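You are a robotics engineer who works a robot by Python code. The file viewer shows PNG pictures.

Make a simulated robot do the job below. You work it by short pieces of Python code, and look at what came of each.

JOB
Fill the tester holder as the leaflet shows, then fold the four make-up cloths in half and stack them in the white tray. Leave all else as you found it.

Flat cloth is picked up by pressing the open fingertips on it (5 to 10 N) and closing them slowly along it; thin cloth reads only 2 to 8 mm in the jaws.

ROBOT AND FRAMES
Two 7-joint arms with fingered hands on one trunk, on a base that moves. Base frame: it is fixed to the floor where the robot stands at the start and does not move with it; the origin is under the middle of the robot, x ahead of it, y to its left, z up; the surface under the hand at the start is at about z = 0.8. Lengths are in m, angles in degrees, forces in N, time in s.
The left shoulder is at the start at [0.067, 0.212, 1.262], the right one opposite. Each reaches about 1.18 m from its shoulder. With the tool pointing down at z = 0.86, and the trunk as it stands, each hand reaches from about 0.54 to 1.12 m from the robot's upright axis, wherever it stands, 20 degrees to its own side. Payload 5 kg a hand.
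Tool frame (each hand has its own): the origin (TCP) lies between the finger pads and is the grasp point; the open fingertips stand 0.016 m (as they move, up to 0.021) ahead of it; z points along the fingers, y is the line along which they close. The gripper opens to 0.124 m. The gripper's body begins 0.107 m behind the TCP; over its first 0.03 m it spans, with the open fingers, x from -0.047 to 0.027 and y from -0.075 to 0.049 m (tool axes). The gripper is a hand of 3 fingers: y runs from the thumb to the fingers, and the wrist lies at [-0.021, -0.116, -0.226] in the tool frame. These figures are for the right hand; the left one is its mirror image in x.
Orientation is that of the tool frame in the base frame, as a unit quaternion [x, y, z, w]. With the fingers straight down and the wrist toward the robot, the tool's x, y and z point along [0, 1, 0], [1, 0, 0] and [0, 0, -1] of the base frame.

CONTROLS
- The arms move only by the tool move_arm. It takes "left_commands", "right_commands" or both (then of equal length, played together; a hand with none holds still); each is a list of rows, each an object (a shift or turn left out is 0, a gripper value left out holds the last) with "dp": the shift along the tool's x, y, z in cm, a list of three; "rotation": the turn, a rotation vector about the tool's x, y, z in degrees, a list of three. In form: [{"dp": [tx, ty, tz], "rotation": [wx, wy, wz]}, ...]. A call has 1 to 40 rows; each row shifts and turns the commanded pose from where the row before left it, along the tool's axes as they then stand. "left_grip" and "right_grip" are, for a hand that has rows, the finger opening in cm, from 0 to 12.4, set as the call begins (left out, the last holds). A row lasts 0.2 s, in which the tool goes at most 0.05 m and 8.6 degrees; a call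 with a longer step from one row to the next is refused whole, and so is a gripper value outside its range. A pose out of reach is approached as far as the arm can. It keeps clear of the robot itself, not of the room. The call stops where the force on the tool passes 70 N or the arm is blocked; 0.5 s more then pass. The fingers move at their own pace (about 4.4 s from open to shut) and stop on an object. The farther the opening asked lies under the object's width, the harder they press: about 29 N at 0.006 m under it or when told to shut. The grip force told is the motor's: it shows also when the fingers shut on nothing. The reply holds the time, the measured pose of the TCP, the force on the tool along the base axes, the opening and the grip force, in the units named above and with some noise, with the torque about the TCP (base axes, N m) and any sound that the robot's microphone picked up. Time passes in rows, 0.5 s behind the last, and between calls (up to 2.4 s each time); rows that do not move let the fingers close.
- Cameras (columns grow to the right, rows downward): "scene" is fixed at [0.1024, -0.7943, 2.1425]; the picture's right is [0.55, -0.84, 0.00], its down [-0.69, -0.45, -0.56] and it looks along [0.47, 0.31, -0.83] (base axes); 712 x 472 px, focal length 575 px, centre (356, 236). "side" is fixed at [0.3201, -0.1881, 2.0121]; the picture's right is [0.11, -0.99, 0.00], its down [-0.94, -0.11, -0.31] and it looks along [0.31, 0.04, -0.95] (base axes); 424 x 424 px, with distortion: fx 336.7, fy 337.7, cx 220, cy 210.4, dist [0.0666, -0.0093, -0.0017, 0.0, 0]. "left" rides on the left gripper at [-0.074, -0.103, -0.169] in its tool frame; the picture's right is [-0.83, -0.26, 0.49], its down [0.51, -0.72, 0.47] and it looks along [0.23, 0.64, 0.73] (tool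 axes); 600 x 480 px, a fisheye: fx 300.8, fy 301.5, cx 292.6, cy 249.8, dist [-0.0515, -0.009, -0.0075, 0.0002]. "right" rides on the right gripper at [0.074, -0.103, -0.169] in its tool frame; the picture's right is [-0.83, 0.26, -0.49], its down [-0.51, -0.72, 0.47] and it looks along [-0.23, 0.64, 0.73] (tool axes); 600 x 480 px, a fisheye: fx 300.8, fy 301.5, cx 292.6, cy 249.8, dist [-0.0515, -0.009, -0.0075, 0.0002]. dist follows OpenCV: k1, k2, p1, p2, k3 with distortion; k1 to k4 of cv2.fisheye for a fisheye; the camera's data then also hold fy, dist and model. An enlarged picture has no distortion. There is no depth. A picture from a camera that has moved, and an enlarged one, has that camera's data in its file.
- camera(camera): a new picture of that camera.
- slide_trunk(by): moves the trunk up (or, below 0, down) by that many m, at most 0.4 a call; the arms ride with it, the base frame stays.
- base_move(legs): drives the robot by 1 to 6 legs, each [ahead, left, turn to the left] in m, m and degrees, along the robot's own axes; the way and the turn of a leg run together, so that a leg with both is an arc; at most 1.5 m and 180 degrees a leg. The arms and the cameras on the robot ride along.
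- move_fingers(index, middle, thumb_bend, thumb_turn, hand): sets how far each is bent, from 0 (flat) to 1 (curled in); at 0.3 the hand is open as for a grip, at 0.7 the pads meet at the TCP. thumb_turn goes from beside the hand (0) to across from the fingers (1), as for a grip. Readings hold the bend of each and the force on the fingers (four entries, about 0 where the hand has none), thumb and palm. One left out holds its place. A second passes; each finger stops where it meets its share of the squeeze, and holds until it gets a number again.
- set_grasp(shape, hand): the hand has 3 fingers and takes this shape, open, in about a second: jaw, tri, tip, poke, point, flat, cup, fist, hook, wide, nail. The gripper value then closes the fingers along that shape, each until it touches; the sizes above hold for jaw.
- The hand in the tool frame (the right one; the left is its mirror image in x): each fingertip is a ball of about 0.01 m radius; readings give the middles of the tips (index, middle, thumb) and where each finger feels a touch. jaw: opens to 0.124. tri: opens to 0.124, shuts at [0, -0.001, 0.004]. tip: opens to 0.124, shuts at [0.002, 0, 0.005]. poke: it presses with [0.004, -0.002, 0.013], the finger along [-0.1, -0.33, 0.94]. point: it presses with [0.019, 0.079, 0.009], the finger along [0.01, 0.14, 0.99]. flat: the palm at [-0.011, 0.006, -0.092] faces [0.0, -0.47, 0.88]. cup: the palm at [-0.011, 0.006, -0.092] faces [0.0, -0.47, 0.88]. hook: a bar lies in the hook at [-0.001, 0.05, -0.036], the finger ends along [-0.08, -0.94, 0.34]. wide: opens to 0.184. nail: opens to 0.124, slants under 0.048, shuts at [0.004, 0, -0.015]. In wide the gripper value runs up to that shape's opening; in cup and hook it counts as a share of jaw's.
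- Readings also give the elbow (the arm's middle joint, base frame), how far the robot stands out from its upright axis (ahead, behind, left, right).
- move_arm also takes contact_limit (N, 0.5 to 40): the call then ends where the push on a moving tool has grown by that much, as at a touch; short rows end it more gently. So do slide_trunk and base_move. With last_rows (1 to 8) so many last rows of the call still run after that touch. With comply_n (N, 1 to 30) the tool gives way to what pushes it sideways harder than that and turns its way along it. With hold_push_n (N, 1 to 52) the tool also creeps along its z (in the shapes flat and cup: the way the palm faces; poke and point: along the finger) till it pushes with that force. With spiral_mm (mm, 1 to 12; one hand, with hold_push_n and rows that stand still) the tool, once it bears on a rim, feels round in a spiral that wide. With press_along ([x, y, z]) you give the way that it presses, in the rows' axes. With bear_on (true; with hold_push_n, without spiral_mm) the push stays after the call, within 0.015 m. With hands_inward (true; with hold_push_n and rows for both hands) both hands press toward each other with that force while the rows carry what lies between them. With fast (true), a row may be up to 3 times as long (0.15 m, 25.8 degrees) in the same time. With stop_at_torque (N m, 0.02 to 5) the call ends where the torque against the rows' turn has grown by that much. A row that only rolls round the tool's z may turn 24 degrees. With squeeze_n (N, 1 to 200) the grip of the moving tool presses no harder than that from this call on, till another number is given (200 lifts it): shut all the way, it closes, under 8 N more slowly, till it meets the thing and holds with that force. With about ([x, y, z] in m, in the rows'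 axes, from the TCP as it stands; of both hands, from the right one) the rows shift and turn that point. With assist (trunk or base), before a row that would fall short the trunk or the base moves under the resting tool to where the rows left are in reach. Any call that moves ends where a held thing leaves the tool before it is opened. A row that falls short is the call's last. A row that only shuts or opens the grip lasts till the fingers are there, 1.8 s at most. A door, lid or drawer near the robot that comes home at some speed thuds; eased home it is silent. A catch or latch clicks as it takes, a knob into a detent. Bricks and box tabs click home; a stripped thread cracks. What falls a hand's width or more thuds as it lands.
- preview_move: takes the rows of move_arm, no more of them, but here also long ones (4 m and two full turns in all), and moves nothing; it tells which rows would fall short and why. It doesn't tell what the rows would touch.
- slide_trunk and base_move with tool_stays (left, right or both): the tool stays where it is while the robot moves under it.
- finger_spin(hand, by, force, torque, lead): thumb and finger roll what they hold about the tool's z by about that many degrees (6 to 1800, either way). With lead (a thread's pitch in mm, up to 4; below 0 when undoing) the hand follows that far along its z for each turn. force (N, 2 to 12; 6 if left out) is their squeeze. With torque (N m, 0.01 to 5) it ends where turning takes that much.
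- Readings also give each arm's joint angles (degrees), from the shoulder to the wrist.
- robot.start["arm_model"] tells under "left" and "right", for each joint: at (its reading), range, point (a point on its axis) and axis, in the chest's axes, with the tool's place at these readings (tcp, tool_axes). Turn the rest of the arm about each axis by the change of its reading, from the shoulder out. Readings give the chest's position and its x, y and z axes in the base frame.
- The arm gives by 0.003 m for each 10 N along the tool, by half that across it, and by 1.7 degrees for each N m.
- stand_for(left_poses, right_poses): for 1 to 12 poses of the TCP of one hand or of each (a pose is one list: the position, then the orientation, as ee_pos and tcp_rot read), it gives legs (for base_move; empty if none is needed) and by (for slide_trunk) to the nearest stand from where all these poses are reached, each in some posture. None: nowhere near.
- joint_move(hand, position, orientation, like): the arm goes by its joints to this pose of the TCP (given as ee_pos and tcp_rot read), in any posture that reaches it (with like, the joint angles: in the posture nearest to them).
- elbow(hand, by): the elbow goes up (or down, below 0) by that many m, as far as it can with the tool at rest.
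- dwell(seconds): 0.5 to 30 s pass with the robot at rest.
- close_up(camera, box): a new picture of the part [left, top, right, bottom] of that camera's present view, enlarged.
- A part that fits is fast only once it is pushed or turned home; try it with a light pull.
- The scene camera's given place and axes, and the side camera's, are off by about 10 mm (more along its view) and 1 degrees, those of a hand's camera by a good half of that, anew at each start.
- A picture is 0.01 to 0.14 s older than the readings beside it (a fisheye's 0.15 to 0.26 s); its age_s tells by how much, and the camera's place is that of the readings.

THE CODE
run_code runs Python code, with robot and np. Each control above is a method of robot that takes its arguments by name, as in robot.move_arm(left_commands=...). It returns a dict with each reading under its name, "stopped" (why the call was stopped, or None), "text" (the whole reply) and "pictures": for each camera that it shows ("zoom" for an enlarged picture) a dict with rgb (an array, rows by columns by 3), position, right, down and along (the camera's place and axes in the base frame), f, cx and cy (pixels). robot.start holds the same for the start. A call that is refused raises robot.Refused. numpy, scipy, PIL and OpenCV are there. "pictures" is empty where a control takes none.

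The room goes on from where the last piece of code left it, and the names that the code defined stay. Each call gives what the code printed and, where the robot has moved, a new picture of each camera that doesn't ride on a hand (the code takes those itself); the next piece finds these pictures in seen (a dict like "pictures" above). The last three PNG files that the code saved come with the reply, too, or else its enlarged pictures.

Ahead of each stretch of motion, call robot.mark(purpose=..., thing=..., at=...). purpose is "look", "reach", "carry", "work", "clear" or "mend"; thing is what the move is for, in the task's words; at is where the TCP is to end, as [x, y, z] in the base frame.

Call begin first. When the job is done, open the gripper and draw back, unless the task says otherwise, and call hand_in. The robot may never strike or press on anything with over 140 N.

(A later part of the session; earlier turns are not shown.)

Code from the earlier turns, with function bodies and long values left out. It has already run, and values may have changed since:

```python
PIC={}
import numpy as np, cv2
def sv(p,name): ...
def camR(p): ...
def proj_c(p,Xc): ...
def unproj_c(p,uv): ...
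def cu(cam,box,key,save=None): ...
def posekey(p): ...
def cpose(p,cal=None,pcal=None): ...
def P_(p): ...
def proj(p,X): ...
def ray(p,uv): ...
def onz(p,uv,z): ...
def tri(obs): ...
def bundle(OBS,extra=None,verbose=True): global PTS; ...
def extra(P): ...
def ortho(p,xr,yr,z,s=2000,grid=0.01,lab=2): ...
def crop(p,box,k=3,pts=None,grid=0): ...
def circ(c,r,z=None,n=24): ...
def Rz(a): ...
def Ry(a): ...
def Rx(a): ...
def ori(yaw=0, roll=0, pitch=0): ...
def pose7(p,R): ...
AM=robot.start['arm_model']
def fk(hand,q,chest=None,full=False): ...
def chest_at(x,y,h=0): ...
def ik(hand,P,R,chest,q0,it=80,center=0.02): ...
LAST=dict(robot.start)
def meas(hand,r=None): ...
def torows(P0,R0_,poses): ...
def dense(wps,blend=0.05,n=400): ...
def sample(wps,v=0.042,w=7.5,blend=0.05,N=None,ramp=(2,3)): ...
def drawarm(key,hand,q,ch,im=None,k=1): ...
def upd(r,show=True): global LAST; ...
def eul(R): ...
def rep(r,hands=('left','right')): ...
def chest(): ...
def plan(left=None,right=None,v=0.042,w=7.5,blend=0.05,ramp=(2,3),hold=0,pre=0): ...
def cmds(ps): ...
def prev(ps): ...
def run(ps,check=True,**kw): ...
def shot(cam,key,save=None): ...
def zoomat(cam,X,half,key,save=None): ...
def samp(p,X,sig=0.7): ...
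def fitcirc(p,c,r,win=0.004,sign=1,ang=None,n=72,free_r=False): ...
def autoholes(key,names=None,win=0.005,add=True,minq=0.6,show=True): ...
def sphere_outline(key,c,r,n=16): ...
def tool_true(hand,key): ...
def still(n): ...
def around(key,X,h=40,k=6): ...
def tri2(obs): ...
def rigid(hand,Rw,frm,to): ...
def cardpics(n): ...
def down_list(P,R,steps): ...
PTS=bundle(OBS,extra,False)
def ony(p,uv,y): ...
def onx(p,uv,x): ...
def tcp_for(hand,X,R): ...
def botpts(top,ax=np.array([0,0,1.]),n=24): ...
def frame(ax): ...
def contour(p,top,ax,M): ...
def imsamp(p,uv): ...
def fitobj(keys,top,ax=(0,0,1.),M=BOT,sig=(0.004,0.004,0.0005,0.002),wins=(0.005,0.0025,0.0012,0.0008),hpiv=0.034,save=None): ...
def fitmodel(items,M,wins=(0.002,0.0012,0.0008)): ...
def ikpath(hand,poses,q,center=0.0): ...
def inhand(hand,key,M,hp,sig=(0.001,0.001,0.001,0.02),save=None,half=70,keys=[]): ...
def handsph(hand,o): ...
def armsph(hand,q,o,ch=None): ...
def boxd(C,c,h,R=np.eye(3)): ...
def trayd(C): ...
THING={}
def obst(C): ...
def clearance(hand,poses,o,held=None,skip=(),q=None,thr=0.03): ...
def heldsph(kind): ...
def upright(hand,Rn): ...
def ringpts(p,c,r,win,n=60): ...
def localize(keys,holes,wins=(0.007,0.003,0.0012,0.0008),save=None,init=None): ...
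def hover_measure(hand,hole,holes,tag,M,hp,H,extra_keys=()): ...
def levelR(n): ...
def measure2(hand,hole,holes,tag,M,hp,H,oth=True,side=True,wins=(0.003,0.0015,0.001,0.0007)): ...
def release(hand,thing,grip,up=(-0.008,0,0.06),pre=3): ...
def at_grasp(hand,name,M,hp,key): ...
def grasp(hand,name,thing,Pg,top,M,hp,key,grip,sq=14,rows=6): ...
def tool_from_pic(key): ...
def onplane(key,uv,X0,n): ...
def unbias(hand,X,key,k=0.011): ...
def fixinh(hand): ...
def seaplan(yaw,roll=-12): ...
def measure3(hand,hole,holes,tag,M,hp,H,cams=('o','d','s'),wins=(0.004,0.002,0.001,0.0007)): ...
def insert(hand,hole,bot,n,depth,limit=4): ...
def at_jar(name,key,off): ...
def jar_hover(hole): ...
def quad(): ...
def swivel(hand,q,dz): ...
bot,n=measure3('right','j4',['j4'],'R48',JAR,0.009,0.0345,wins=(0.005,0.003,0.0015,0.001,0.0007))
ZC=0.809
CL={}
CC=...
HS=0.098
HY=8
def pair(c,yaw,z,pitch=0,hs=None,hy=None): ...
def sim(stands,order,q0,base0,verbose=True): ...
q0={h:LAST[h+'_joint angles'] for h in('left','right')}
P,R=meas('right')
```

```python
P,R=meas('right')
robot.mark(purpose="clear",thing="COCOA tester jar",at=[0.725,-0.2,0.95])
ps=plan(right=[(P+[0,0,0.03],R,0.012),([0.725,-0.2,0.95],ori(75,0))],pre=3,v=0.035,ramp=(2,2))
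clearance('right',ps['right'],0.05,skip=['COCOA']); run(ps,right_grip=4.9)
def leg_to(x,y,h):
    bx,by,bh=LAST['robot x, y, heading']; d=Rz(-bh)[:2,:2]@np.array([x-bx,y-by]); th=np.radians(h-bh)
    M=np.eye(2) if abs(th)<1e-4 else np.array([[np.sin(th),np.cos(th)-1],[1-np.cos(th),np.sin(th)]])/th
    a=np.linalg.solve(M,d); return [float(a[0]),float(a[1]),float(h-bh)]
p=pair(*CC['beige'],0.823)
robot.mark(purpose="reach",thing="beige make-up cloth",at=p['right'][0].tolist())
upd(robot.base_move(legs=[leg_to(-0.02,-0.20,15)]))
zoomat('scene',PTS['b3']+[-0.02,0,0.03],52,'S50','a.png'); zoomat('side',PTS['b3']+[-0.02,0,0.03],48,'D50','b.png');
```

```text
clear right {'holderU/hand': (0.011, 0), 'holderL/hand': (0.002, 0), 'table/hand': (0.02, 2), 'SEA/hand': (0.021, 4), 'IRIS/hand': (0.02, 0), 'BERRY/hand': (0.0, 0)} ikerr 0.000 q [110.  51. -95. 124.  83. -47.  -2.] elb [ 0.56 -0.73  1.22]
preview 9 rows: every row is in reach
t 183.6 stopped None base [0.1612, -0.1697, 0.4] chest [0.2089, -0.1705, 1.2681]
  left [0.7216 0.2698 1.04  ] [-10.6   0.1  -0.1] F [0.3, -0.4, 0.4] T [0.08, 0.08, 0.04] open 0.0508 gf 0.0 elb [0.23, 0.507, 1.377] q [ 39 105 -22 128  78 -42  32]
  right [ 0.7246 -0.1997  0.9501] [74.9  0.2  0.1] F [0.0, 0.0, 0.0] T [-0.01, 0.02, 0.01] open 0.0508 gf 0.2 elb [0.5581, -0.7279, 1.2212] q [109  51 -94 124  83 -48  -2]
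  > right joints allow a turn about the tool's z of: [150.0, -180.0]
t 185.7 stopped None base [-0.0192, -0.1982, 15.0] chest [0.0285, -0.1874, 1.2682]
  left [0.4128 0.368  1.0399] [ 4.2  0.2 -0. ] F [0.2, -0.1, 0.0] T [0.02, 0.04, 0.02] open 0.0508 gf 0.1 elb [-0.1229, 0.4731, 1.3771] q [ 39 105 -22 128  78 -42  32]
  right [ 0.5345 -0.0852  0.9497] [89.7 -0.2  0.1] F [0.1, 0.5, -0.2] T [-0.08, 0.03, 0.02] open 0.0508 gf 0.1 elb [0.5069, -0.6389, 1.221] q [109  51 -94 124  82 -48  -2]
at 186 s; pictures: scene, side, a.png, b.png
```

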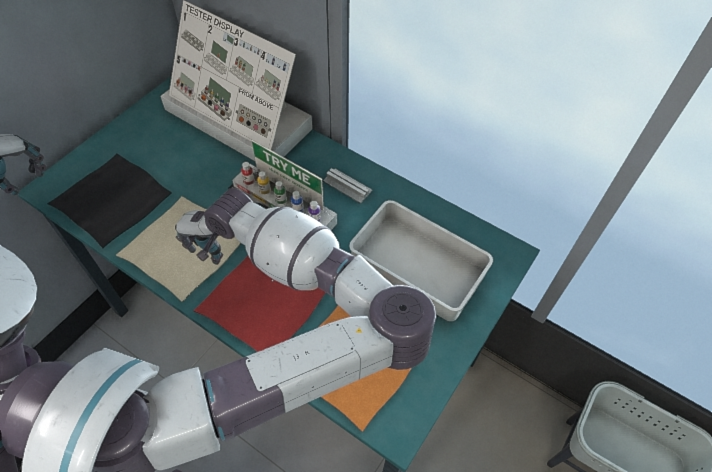

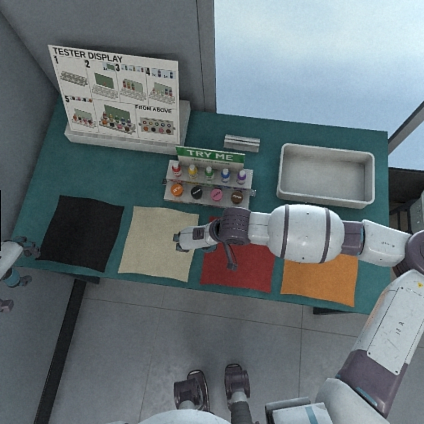

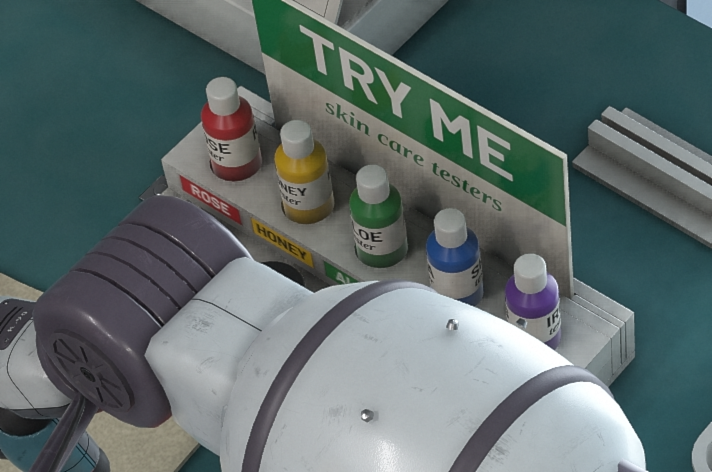

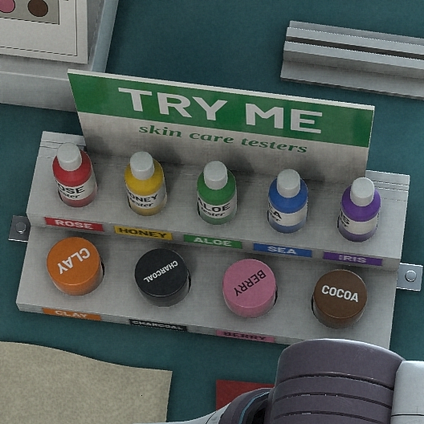

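```python
CC['beige']=(np.array([0.567,0.0605]),-1.6)
def clear2(ps,o=0.03):
    ch=chest(); q={h:np.array(LAST[h+'_joint angles']) for h in('left','right')}; w=dict(wall=9,arms=9,err=0,lim=999); env={}
    for i in range(len(list(ps.values())[0])):
        A={}
        for h in q:
            if h in ps: q[h],e,a,pt=ik(h,*ps[h][i],ch,q[h],it=8,center=0); w['err']=max(w['err'],e)
            A[h]=armsph(h,q[h],o,ch); rg=np.array(AM[h]['range']); w['lim']=min(w['lim'],(q[h]-rg[:,0]).min(),(rg[:,1]-q[h]).min())
            for k,d in obst(A[h][0]).items():
                m=(d-A[h][1]); j=m.argmin()
                if m[j]<env.get((h[0],k),(0.04,))[0]: env[(h[0],k)]=(round(float(m[j]),3),A[h][2][j],i)
        w['wall']=min(w['wall'],(0.625-A['left'][0][:,1]-A['left'][1]).min())
        w['arms']=min(w['arms'],(np.linalg.norm(A['left'][0][:,None]-A['right'][0][None],axis=2)-A['left'][1][:,None]-A['right'][1][None]).min())
    print({k:round(float(v),3) for k,v in w.items()},env,'L',q['left'].round().astype(int),'R',q['right'].round().astype(int))
def plan2(wps,**kw):
    return plan(left=[w['left']+((w['b'],) if 'b' in w else ()) for w in wps],right=[w['right']+((w['b'],) if 'b' in w else ()) for w in wps],**kw)
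hi=pair(*CC['beige'],0.90,hs=0.11); lo=pair(*CC['beige'],0.836)
ps=plan2([hi,lo],hold=2,ramp=(2,4),w=8.3); clear2(ps,0.045); prev(ps)
```

```text
{'wall': 0.066, 'arms': 0.038, 'err': 0.0, 'lim': 14.302} {('l', 'table'): (0.014, 'hand', 14), ('r', 'table'): (0.014, 'hand', 16)} L [ 51  47 -35 118  42 -71  21] R [ 94  32 -94 122  30 -93  99]
preview 17 rows: every row is in reach
at 186 s; pictures: scene, side
```

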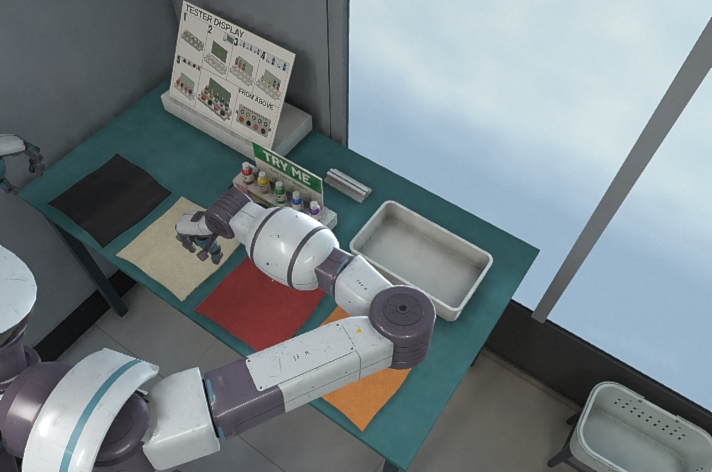

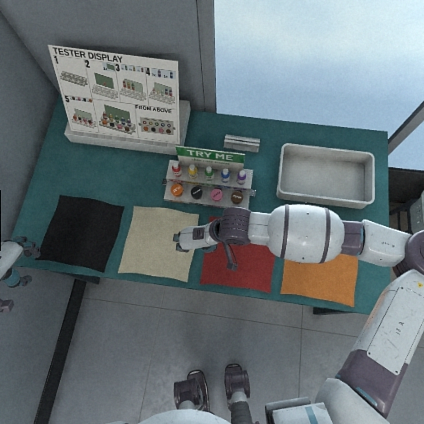

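```python
run(ps,check=False,left_grip=4.5,right_grip=4.5)
shot('left','L51'); shot('right','R51')
def tipsw(h):
    P,R=meas(h); return np.array(LAST[h+'_fingertips'])@R.T+P
cp=np.array(list(CL['beige'].values()))
sv(np.hstack([crop(k,[0,0,600,480],1.4,np.vstack([cp,tipsw('left'),tipsw('right')])) for k in('L51','R51')]),'a.png')
sv(np.hstack([ortho(k,(0.40,0.73),(-0.10,0.22),ZC,2000,0.02,2) for k in('L51','R51')]),'b.png')
zoomat('side',[0.567,0.06,0.85],55,'D51','c.png');
```

```text
t 189.5 stopped None base [-0.0192, -0.1982, 15.0] chest [0.0283, -0.1877, 1.2682]
  left [0.5691 0.158  0.836 ] [-9.7 -0.2  0.1] F [0.6, 0.1, 0.2] T [-0.01, 0.12, 0.0] open 0.0445 gf 0.0 elb [0.0723, 0.3941, 0.969] q [ 51  48 -36 118  42 -70  22]
  right [ 0.5638 -0.0379  0.8358] [6.3 0.  0. ] F [1.0, 0.9, 0.5] T [-0.29, 0.15, -0.04] open 0.0439 gf 0.0 elb [0.5359, -0.5049, 1.0971] q [ 93  32 -93 122  29 -93  99]
  > left_mean force: [0.54, -0.04, 0.06]
  > right_mean force: [0.97, 0.97, 0.38]
  > left joints allow a turn about the tool's z of: [210.0, -70.0]
  > right joints allow a turn about the tool's z of: [70.0, -260.0]
at 190 s; pictures: scene, side, a.png, b.png, c.png
```

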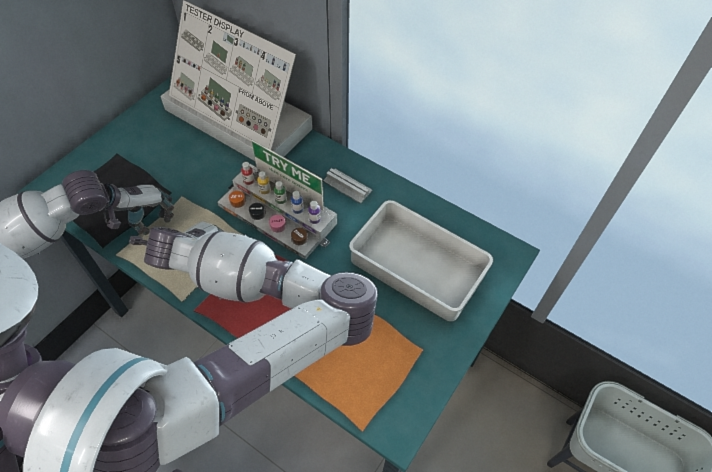

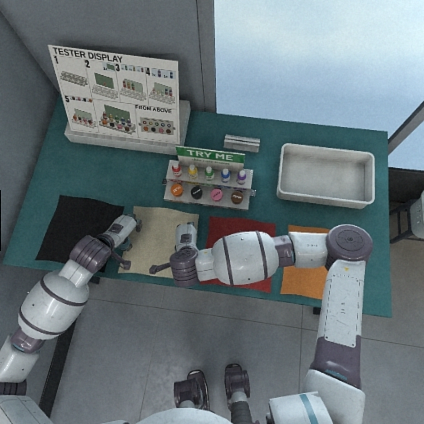

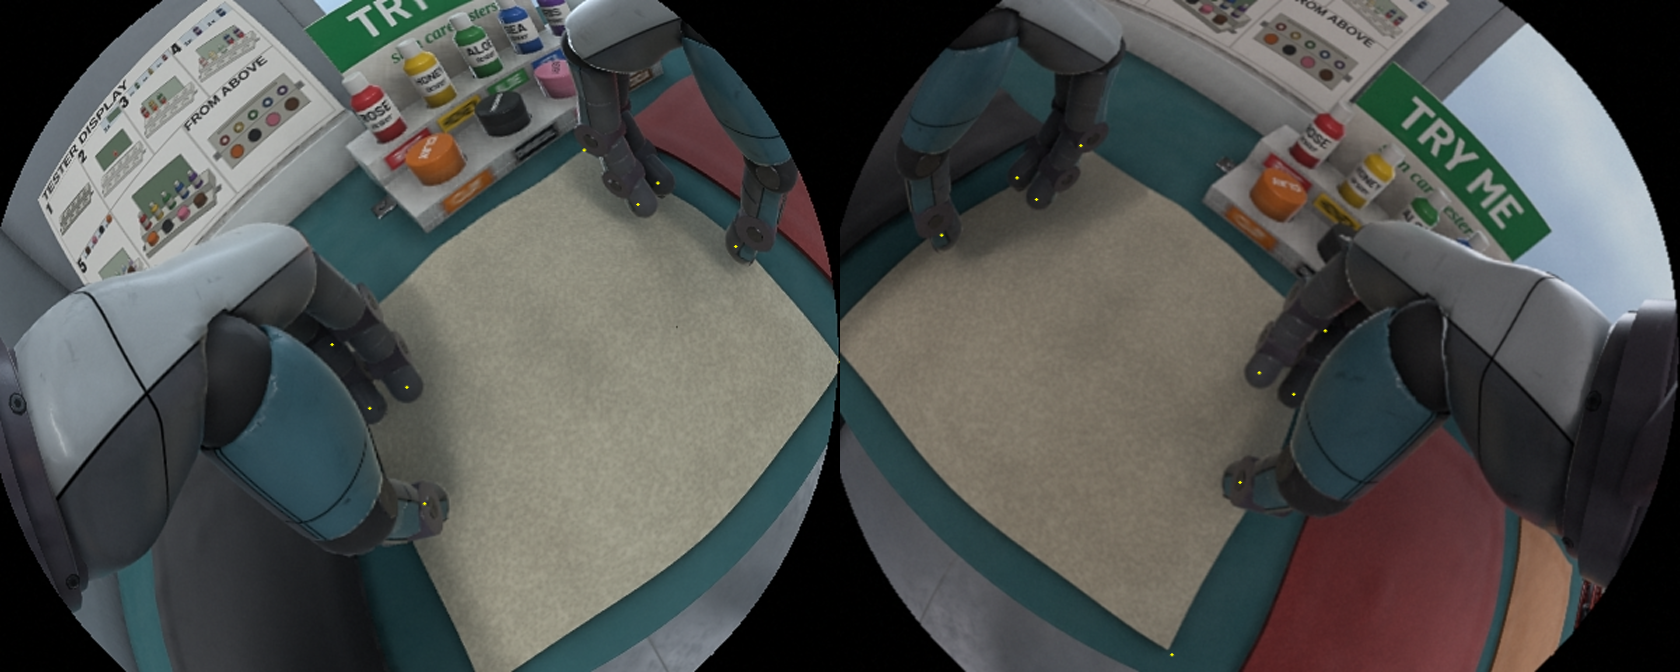

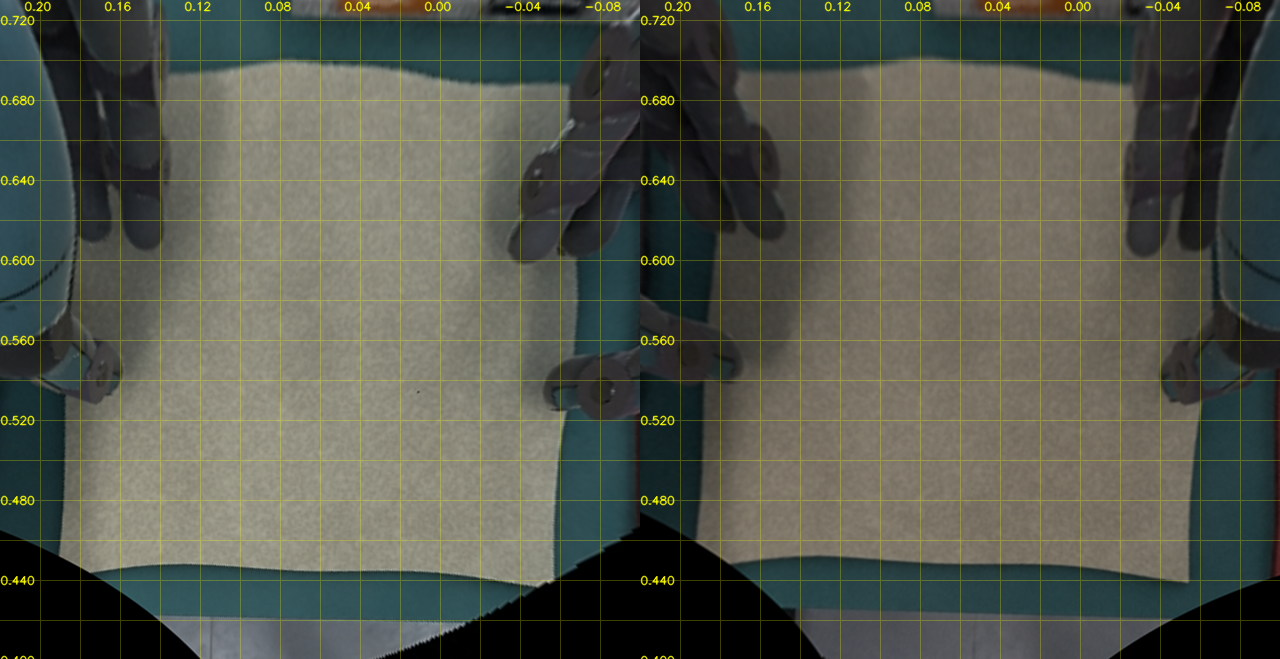

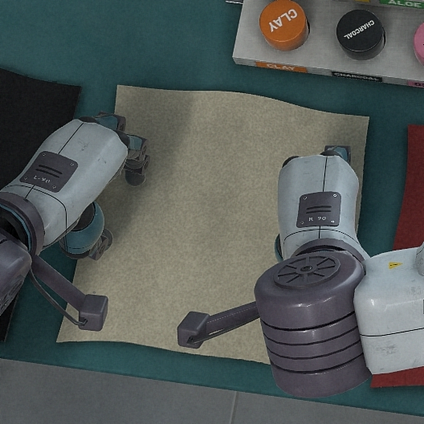

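```python
def shifted(d,n,hands=('left','right')):
    return {h:[(meas(h)[0]+np.array(d[h] if isinstance(d,dict) else d)*min(1,(i+1)/n[0]),meas(h)[1]) for i in range(n[1])] for h in hands}
robot.mark(purpose="reach",thing="beige make-up cloth",at=[0.565,-0.038,0.822])
run(shifted([0.0015,0,-0.009],(2,8)),check=False,hold_push_n=7)
for h in('left','right'): print(h,LAST[h+'_finger forces'],LAST[h+'_fingertips'])
zoomat('left',meas('right')[0],45,'L52'); zoomat('right',meas('left')[0],45,'R52')
sv(np.hstack([PIC['R52']['rgb'],PIC['L52']['rgb']]),'a.png')
```

```text
t 191.6 stopped None base [-0.0192, -0.1982, 15.0] chest [0.027, -0.1881, 1.2685]
  left [0.5708 0.1578 0.8191] [-9.7 -0.1 -0.2] F [1.0, 0.5, 7.0] T [0.02, 0.03, -0.04] open 0.0433 gf 0.1 elb [0.0692, 0.3899, 0.963] q [ 50  47 -36 116  41 -68  21]
  right [ 0.5654 -0.0381  0.8187] [ 6.3 -0.  -0.2] F [1.7, 1.0, 7.4] T [-0.3, 0.12, -0.02] open 0.0444 gf 0.1 elb [0.532, -0.5059, 1.0871] q [ 92  32 -94 120  28 -92  99]
  > left_mean force: [0.86, 0.66, 5.65]
  > right_mean force: [1.59, 1.12, 5.23]
  > left joints allow a turn about the tool's z of: [200.0, -70.0]
  > right joints allow a turn about the tool's z of: [70.0, -80.0]
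left [0.1, 0.0, 0.0, 0.0, 0.1, 0.1] [[-0.0083, 0.0317, 0.005], [0.0161, 0.0316, 0.0053], [0.0, -0.0328, 0.0042]]
right [0.1, 0.1, 0.0, 0.0, 0.0, 0.1] [[0.0081, 0.0324, 0.0049], [-0.0147, 0.032, 0.0049], [-0.0004, -0.0332, 0.0043]]
at 192 s; pictures: scene, side, a.png
```

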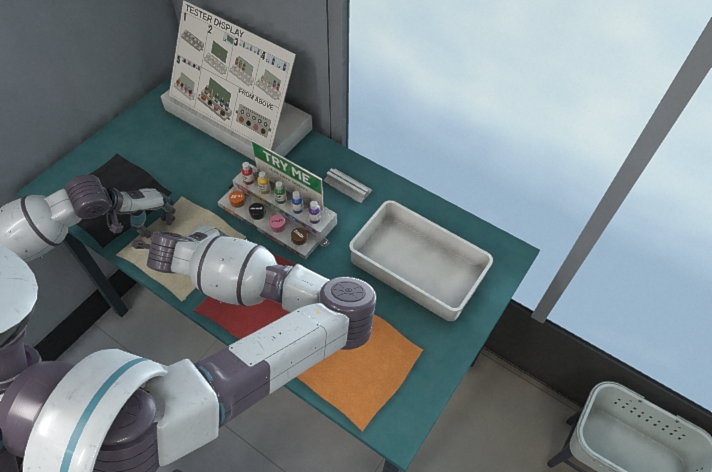

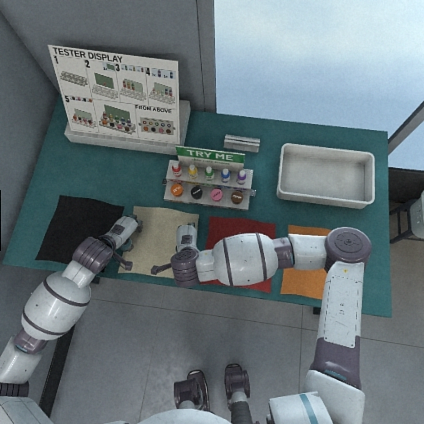

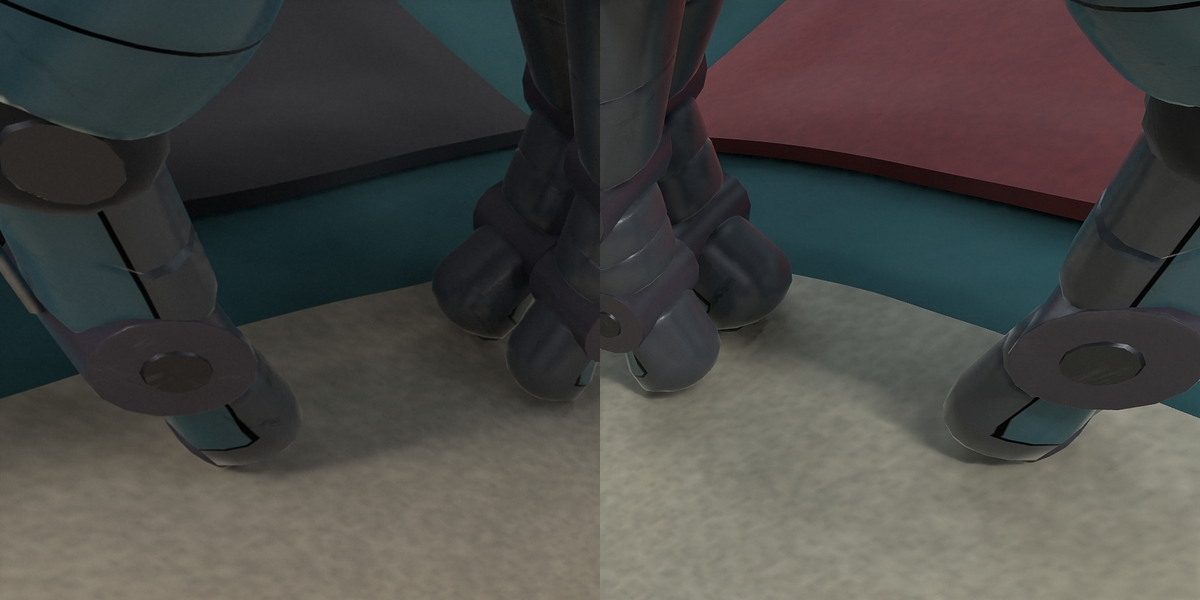

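```python
robot.mark(purpose="work",thing="beige make-up cloth",at=meas('right')[0].tolist())
r=upd(robot.move_arm(left_commands=still(11),right_commands=still(11),left_grip=0.0,right_grip=0.0,hold_push_n=7,squeeze_n=20))
for h in('left','right'): print(h,LAST[h+'_finger forces'],LAST[h+'_fingertips'])
shot('left','L53'); shot('right','R53')
sv(np.hstack([crop(k,[0,0,600,480],1.4) for k in('L53','R53')]),'b.png')
zoomat('left',meas('right')[0],45,'L53z'); zoomat('right',meas('left')[0],45,'R53z')
sv(np.hstack([PIC['R53z']['rgb'],PIC['L53z']['rgb']]),'a.png')
sv(np.hstack([ortho(k,(0.40,0.73),(-0.10,0.22),ZC,2000,0.02,2) for k in('L53','R53')]),'c.png')
```

```text
t 195.7 stopped None base [-0.0191, -0.1982, 15.0] chest [0.0272, -0.1881, 1.2685]
  left [0.5706 0.1567 0.8183] [-9.5 -0.2 -0.1] F [0.1, -3.8, 7.4] T [-0.08, 0.04, 0.07] open 0.001 gf 20.4 elb [0.069, 0.3901, 0.9621] q [ 50  47 -36 116  41 -68  21]
  right [ 0.5649 -0.0381  0.8196] [6.3 0.  0. ] F [0.0, 1.0, 5.4] T [-0.35, 0.18, -0.06] open 0.0014 gf 20.1 elb [0.5321, -0.506, 1.086] q [ 92  32 -93 120  28 -92  99]
  > left_mean force: [0.79, -1.31, 7.0]
  > right_mean force: [-0.41, 1.06, 7.33]
  > left joints allow a turn about the tool's z of: [200.0, -70.0]
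  > right joints allow a turn about the tool's z of: [70.0, -80.0]
left [0.0, 0.0, 0.0, 0.0, 0.0, 0.1] [[-0.0112, 0.0034, 0.0043], [0.0153, 0.009, 0.0038], [0.0, -0.0063, 0.001]]
right [0.0, 0.0, 0.1, 0.0, 0.0, 0.1] [[0.0046, 0.0009, 0.0049], [-0.0156, 0.0082, 0.002], [-0.0036, -0.011, 0.0006]]
at 196 s; pictures: scene, side, b.png, a.png, c.png
```

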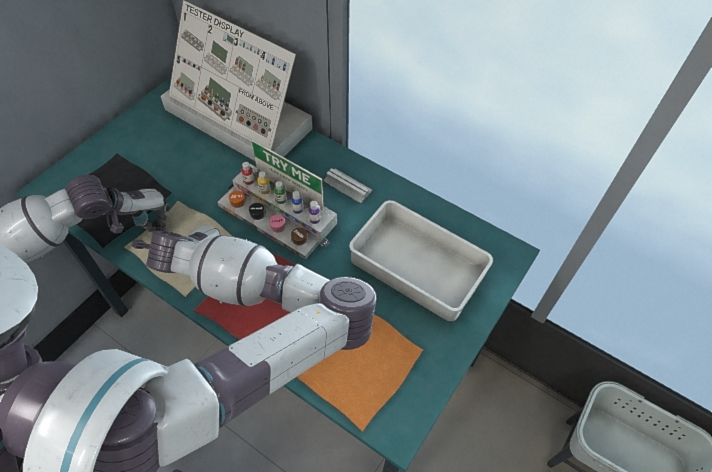

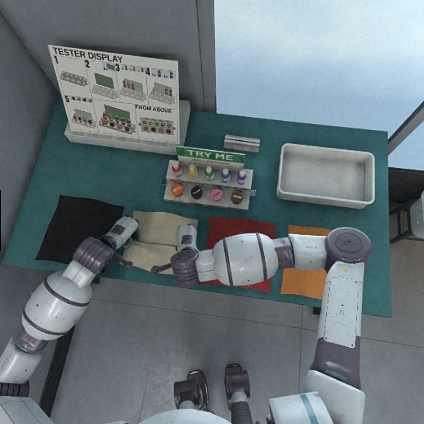

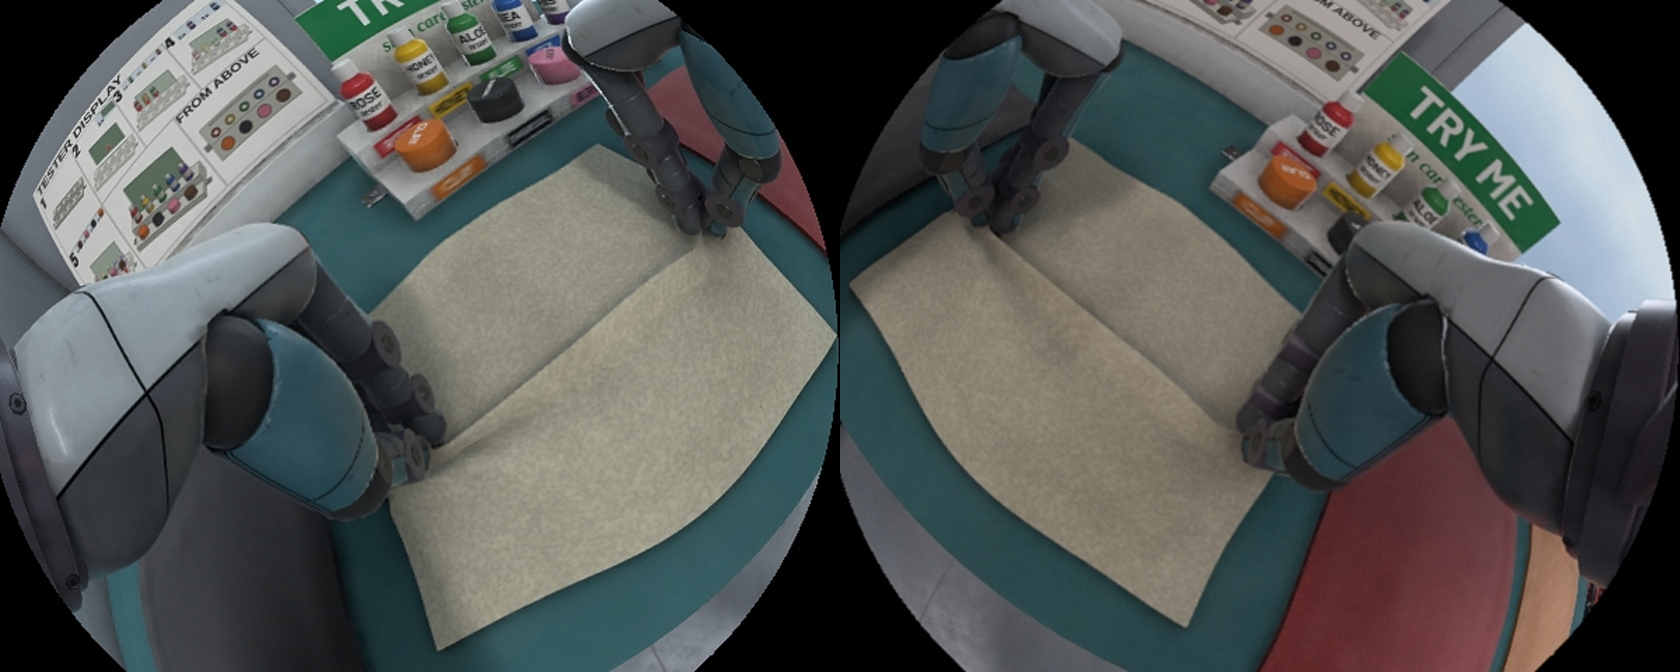

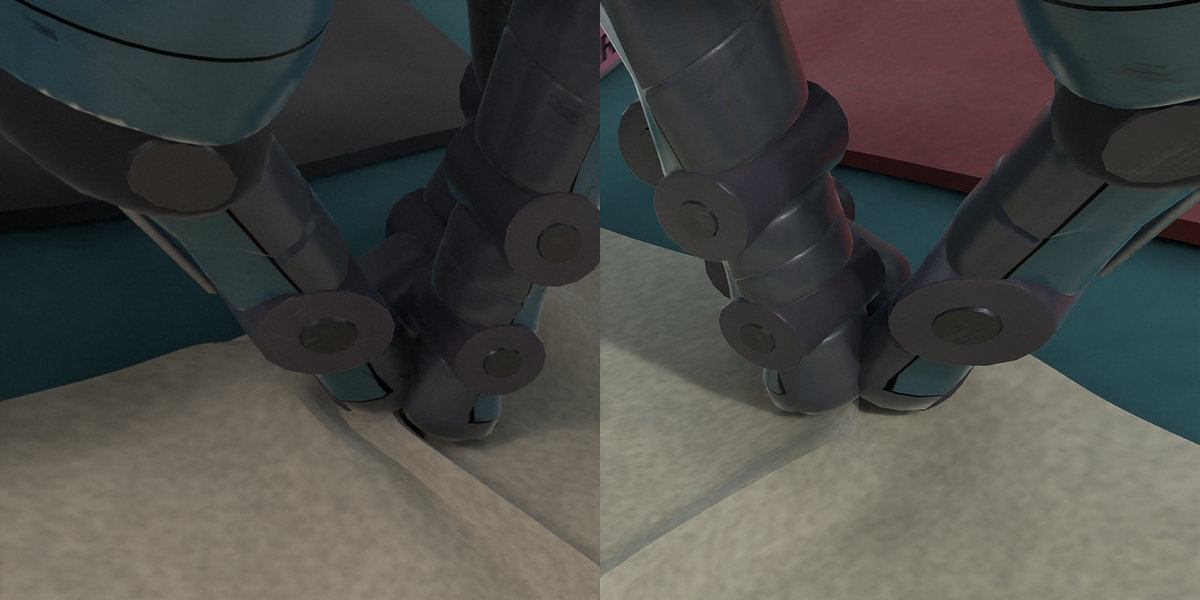

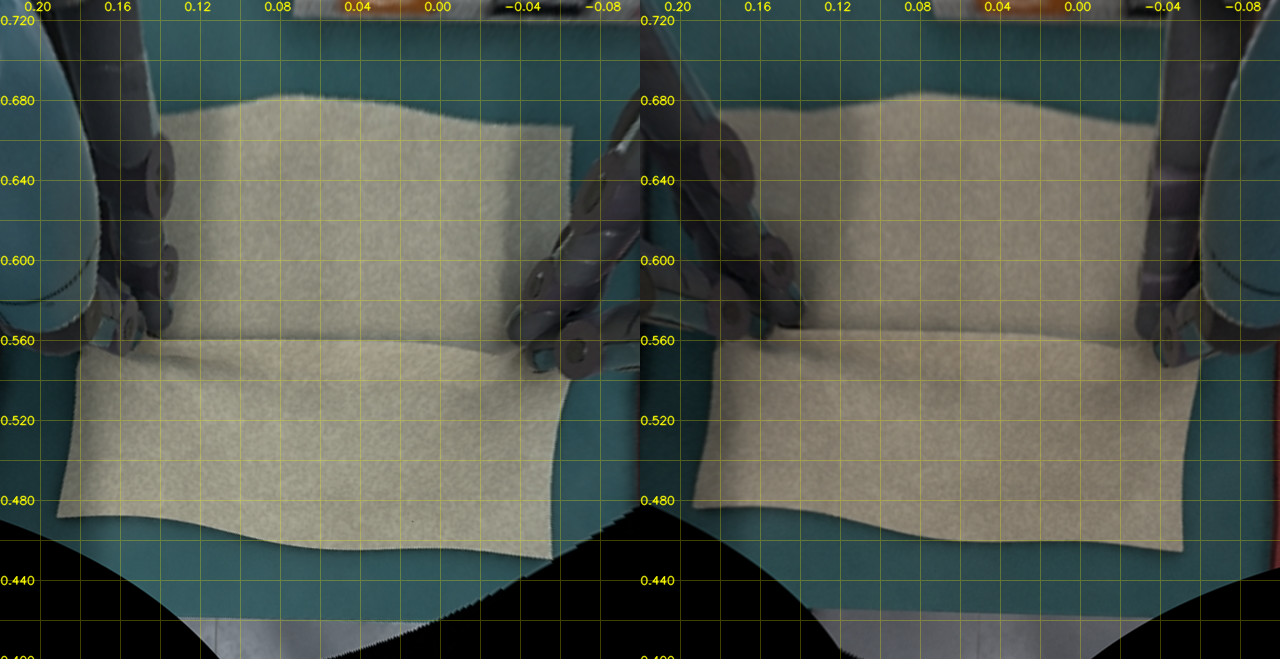

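```python
robot.mark(purpose="work",thing="beige make-up cloth",at=[0.565,-0.038,1.03])
ps={h:down_list(*meas(h),[-0.003,-0.006,-0.009,-0.011,-0.011,-0.006]) for h in('left','right')}
run(ps,check=False)
def look(tag,z=45):
    shot('left','L'+tag); shot('right','R'+tag)
    sv(np.hstack([crop(k+tag,[0,0,600,480],1.4) for k in'LR']),'b.png')
    zoomat('left',meas('right')[0]-[0,0,0.02],z,'L%sz'%tag); zoomat('right',meas('left')[0]-[0,0,0.02],z,'R%sz'%tag)
    sv(np.hstack([PIC['R%sz'%tag]['rgb'],PIC['L%sz'%tag]['rgb']]),'a.png')
look('54',55)
```

```text
t 197.2 stopped stopped in row 5 (right hand): the held thing left the tool; the commanded pose is now the measured one base [-0.0192, -0.1982, 15.0] chest [0.0279, -0.1879, 1.2682]
  left [0.57   0.1577 0.8472] [-9.7 -0.2 -0. ] F [0.4, -0.2, 0.1] T [0.02, 0.09, 0.01] open 0.0 gf 20.0 elb [0.0759, 0.3949, 0.971] q [ 52  48 -35 118  43 -71  22]
  right [ 0.5654 -0.0385  0.8499] [6.3 0.  0. ] F [0.7, 1.1, 0.6] T [-0.32, 0.11, -0.06] open 0.0002 gf 19.8 elb [0.5349, -0.5068, 1.0972] q [ 93  33 -91 122  30 -94  98]
  > left joints allow a turn about the tool's z of: [210.0, -70.0]
  > right joints allow a turn about the tool's z of: [70.0, -260.0]
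  > stopped in row 5 (right hand): the held thing left the tool; the commanded pose is now the measured one
at 197 s; pictures: scene, side, b.png, a.png
```

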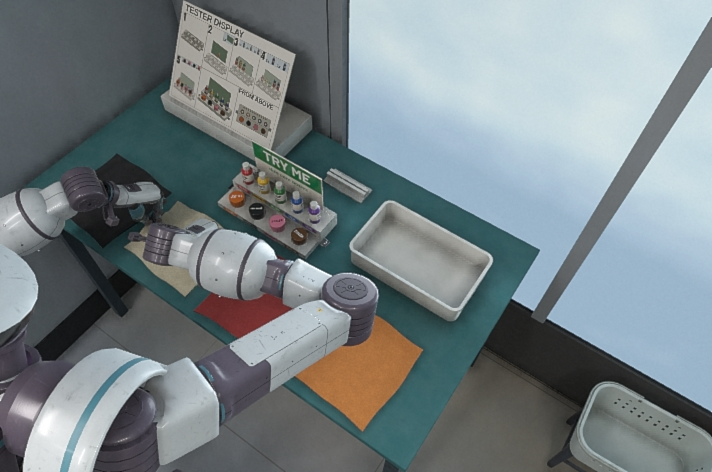

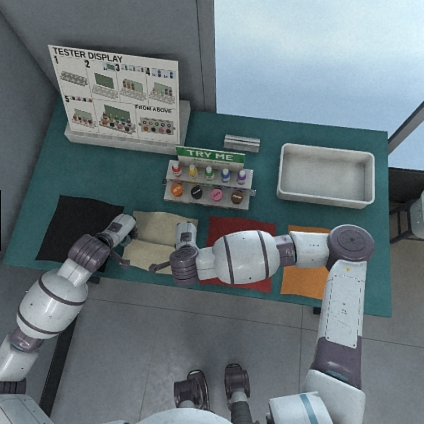

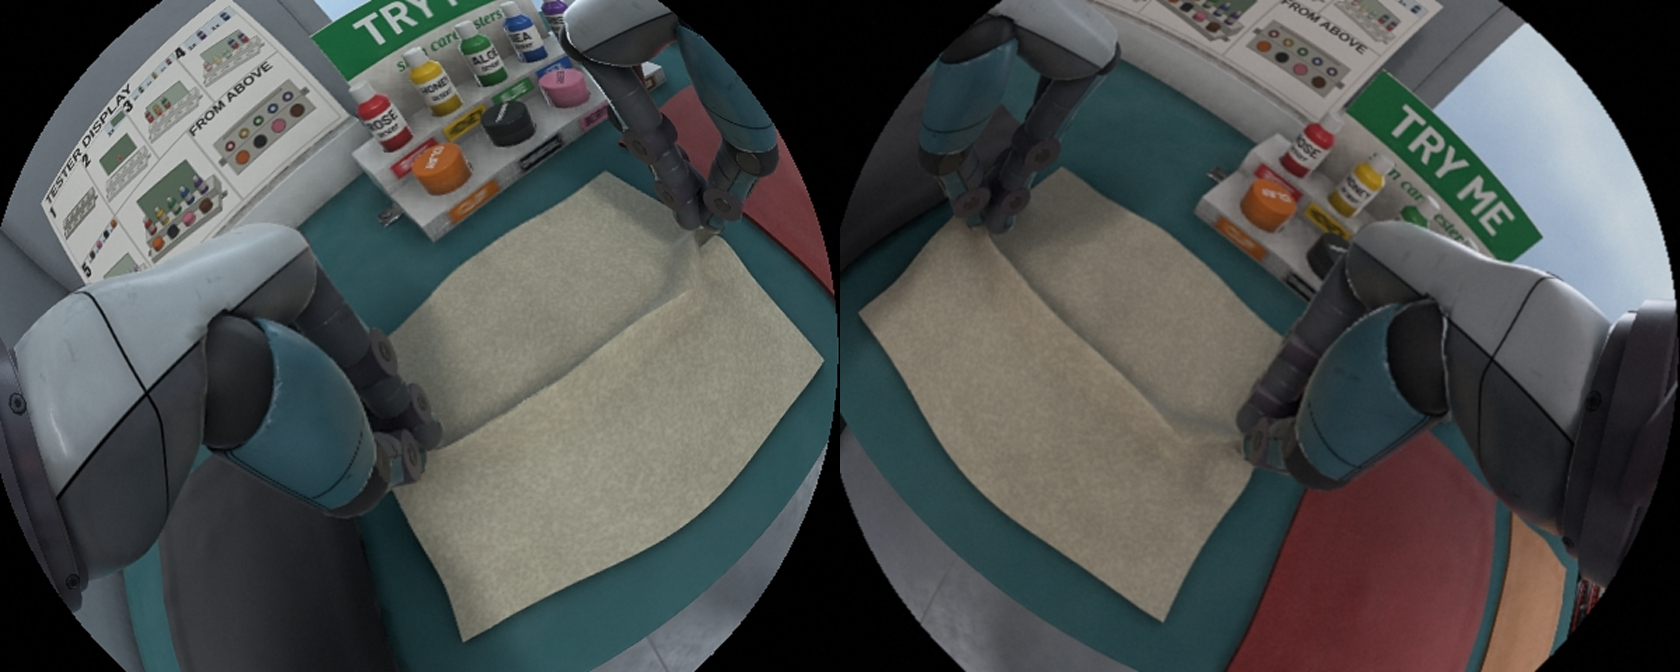

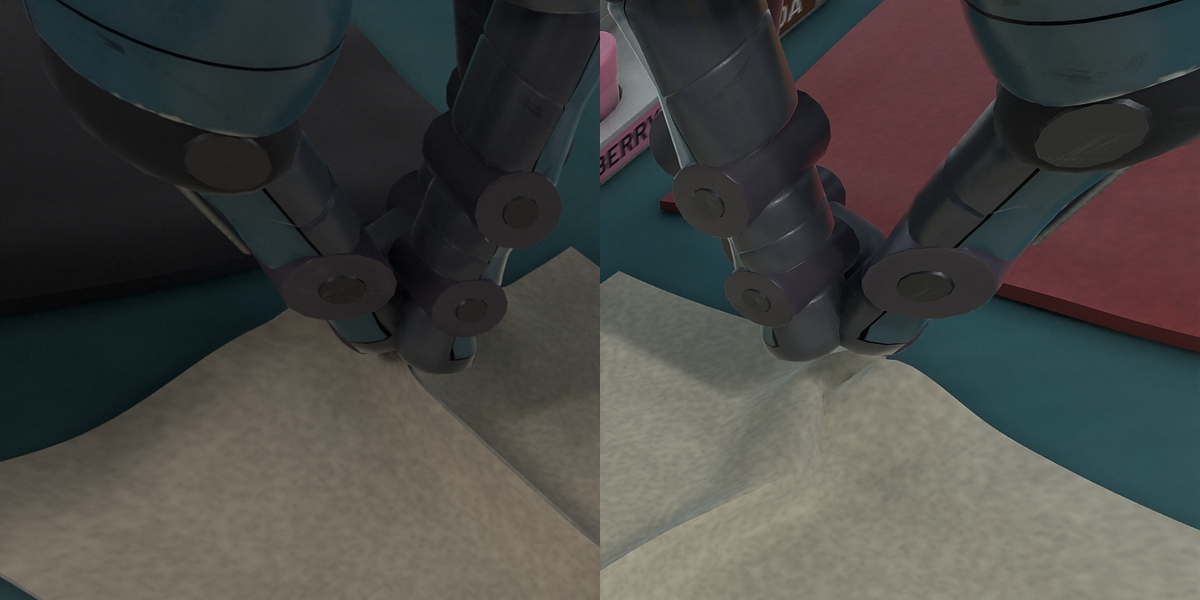

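```python
upd(robot.dwell(seconds=0.5))
for h in('left','right'): print(h,LAST[h+'_finger forces'],LAST[h+'_fingertips'],LAST[h+'_bend'])
look('55',55)
zoomat('side',[0.567,0.06,0.83],45,'D55','c.png');
```

```text
t 197.8 stopped None base [-0.0192, -0.1982, 15.0] chest [0.028, -0.1879, 1.2682]
  left [0.57   0.1577 0.8473] [-9.7 -0.2  0.1] F [0.4, 0.1, -0.1] T [-0.04, 0.08, -0.02] open 0.0 gf 19.6 elb [0.0759, 0.3949, 0.971] q [ 52  48 -35 118  43 -71  22]
  right [ 0.5655 -0.0386  0.85  ] [6.3 0.  0. ] F [0.8, 1.0, 0.4] T [-0.3, 0.1, -0.05] open 0.0058 gf 0.1 elb [0.5359, -0.5068, 1.097] q [ 93  33 -91 122  30 -94  98]
  > left_mean force: [0.38, -0.14, -0.07]
  > right_mean force: [0.89, 1.0, 0.46]
left [0.1, 0.0, 0.1, 0.1, 0.1, 0.0] [[-0.0098, 0.001, 0.004], [0.0156, 0.0067, 0.0034], [0.0023, -0.006, 0.0005]] [0.7, 0.71, 0.71, 1.0]
right [0.1, 0.0, 0.0, 0.1, 0.0, 0.0] [[0.0104, 0.0048, 0.0035], [-0.0161, 0.0118, 0.0042], [-0.001, -0.0114, 0.0014]] [0.71, 0.69, 0.67, 1.0]
at 198 s; pictures: scene, side, b.png, a.png, c.png
```

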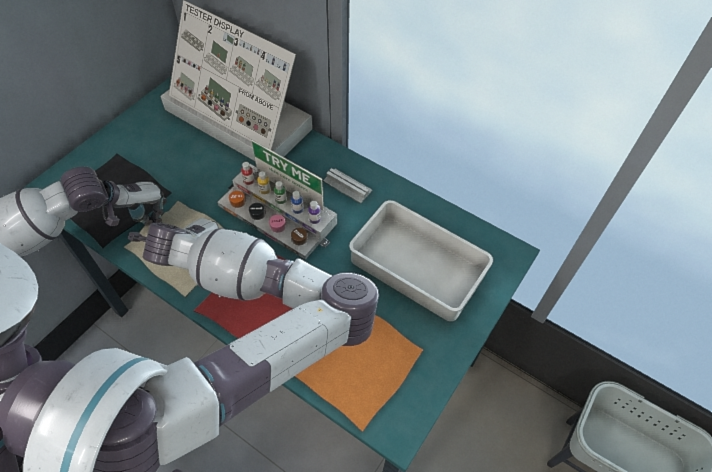

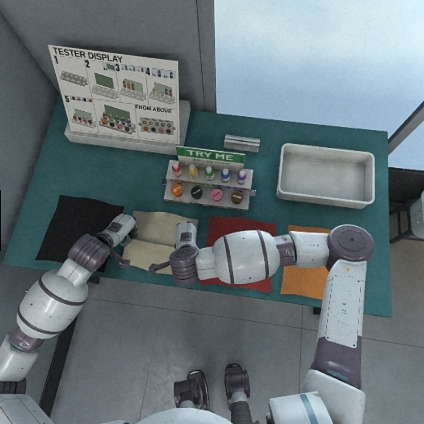

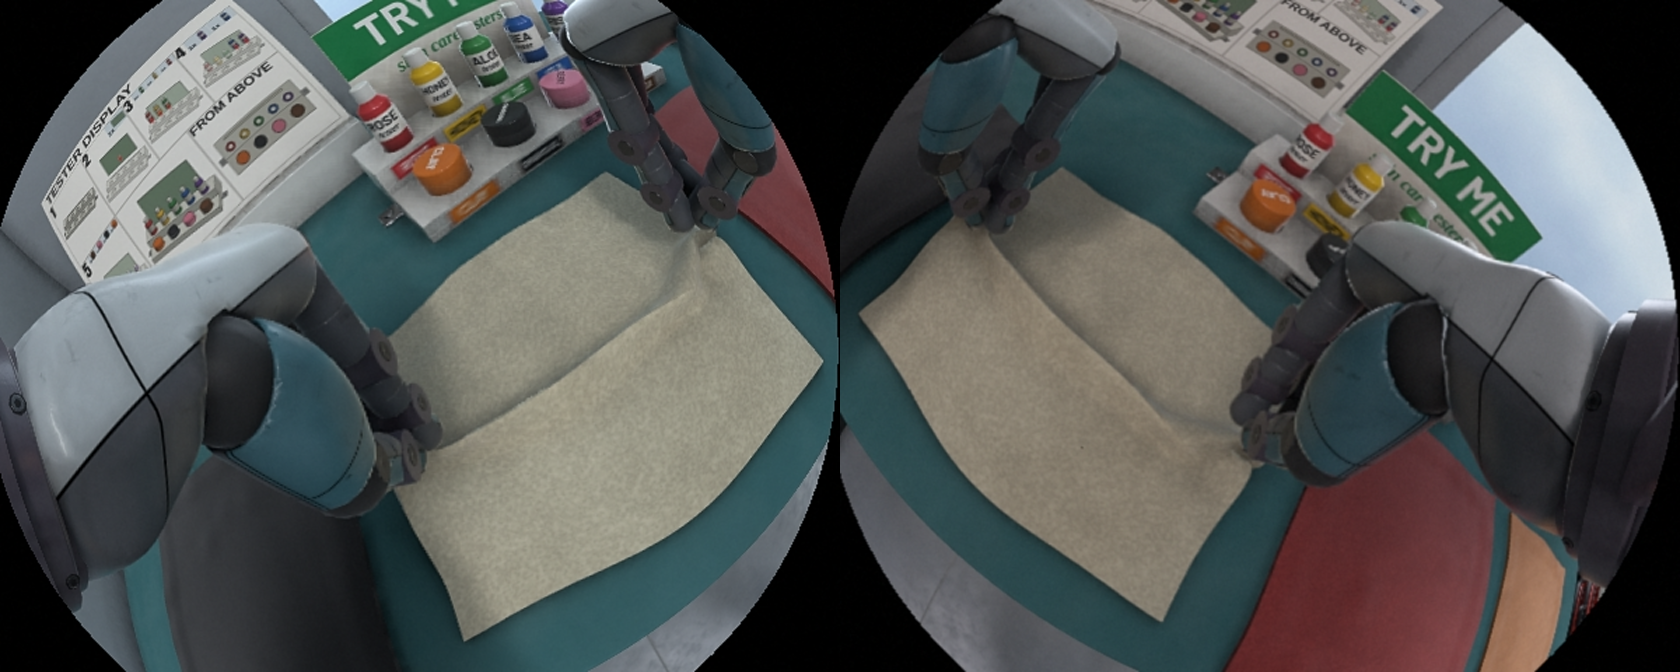

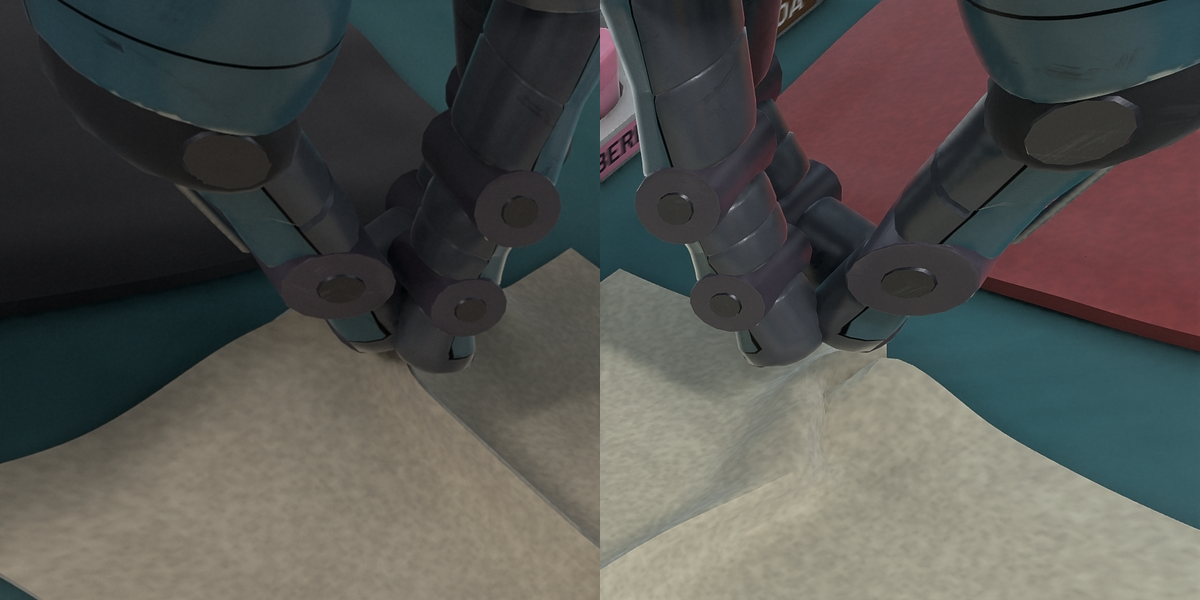

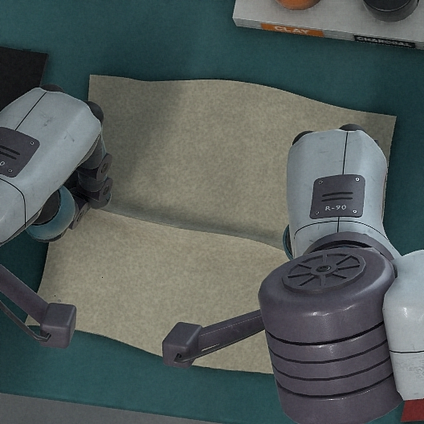

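```python
ims=[]
for cam,h in (('left','left'),('right','left'),('left','right'),('right','right')):
    p=zoomat(cam,meas(h)[0]-[0,0,0.015],28 if cam!=h else 40,'Z55'+cam[0]+h[0]); ims.append(crop(p,[0,0,600,600],1,tipsw(h)))
sv(np.vstack([np.hstack(ims[:2]),np.hstack(ims[2:])]),'a.png')
zoomat('scene',[0.567,0.08,0.83],45,'S55','c.png');
```

```text
at 198 s; pictures: a.png, c.png
```

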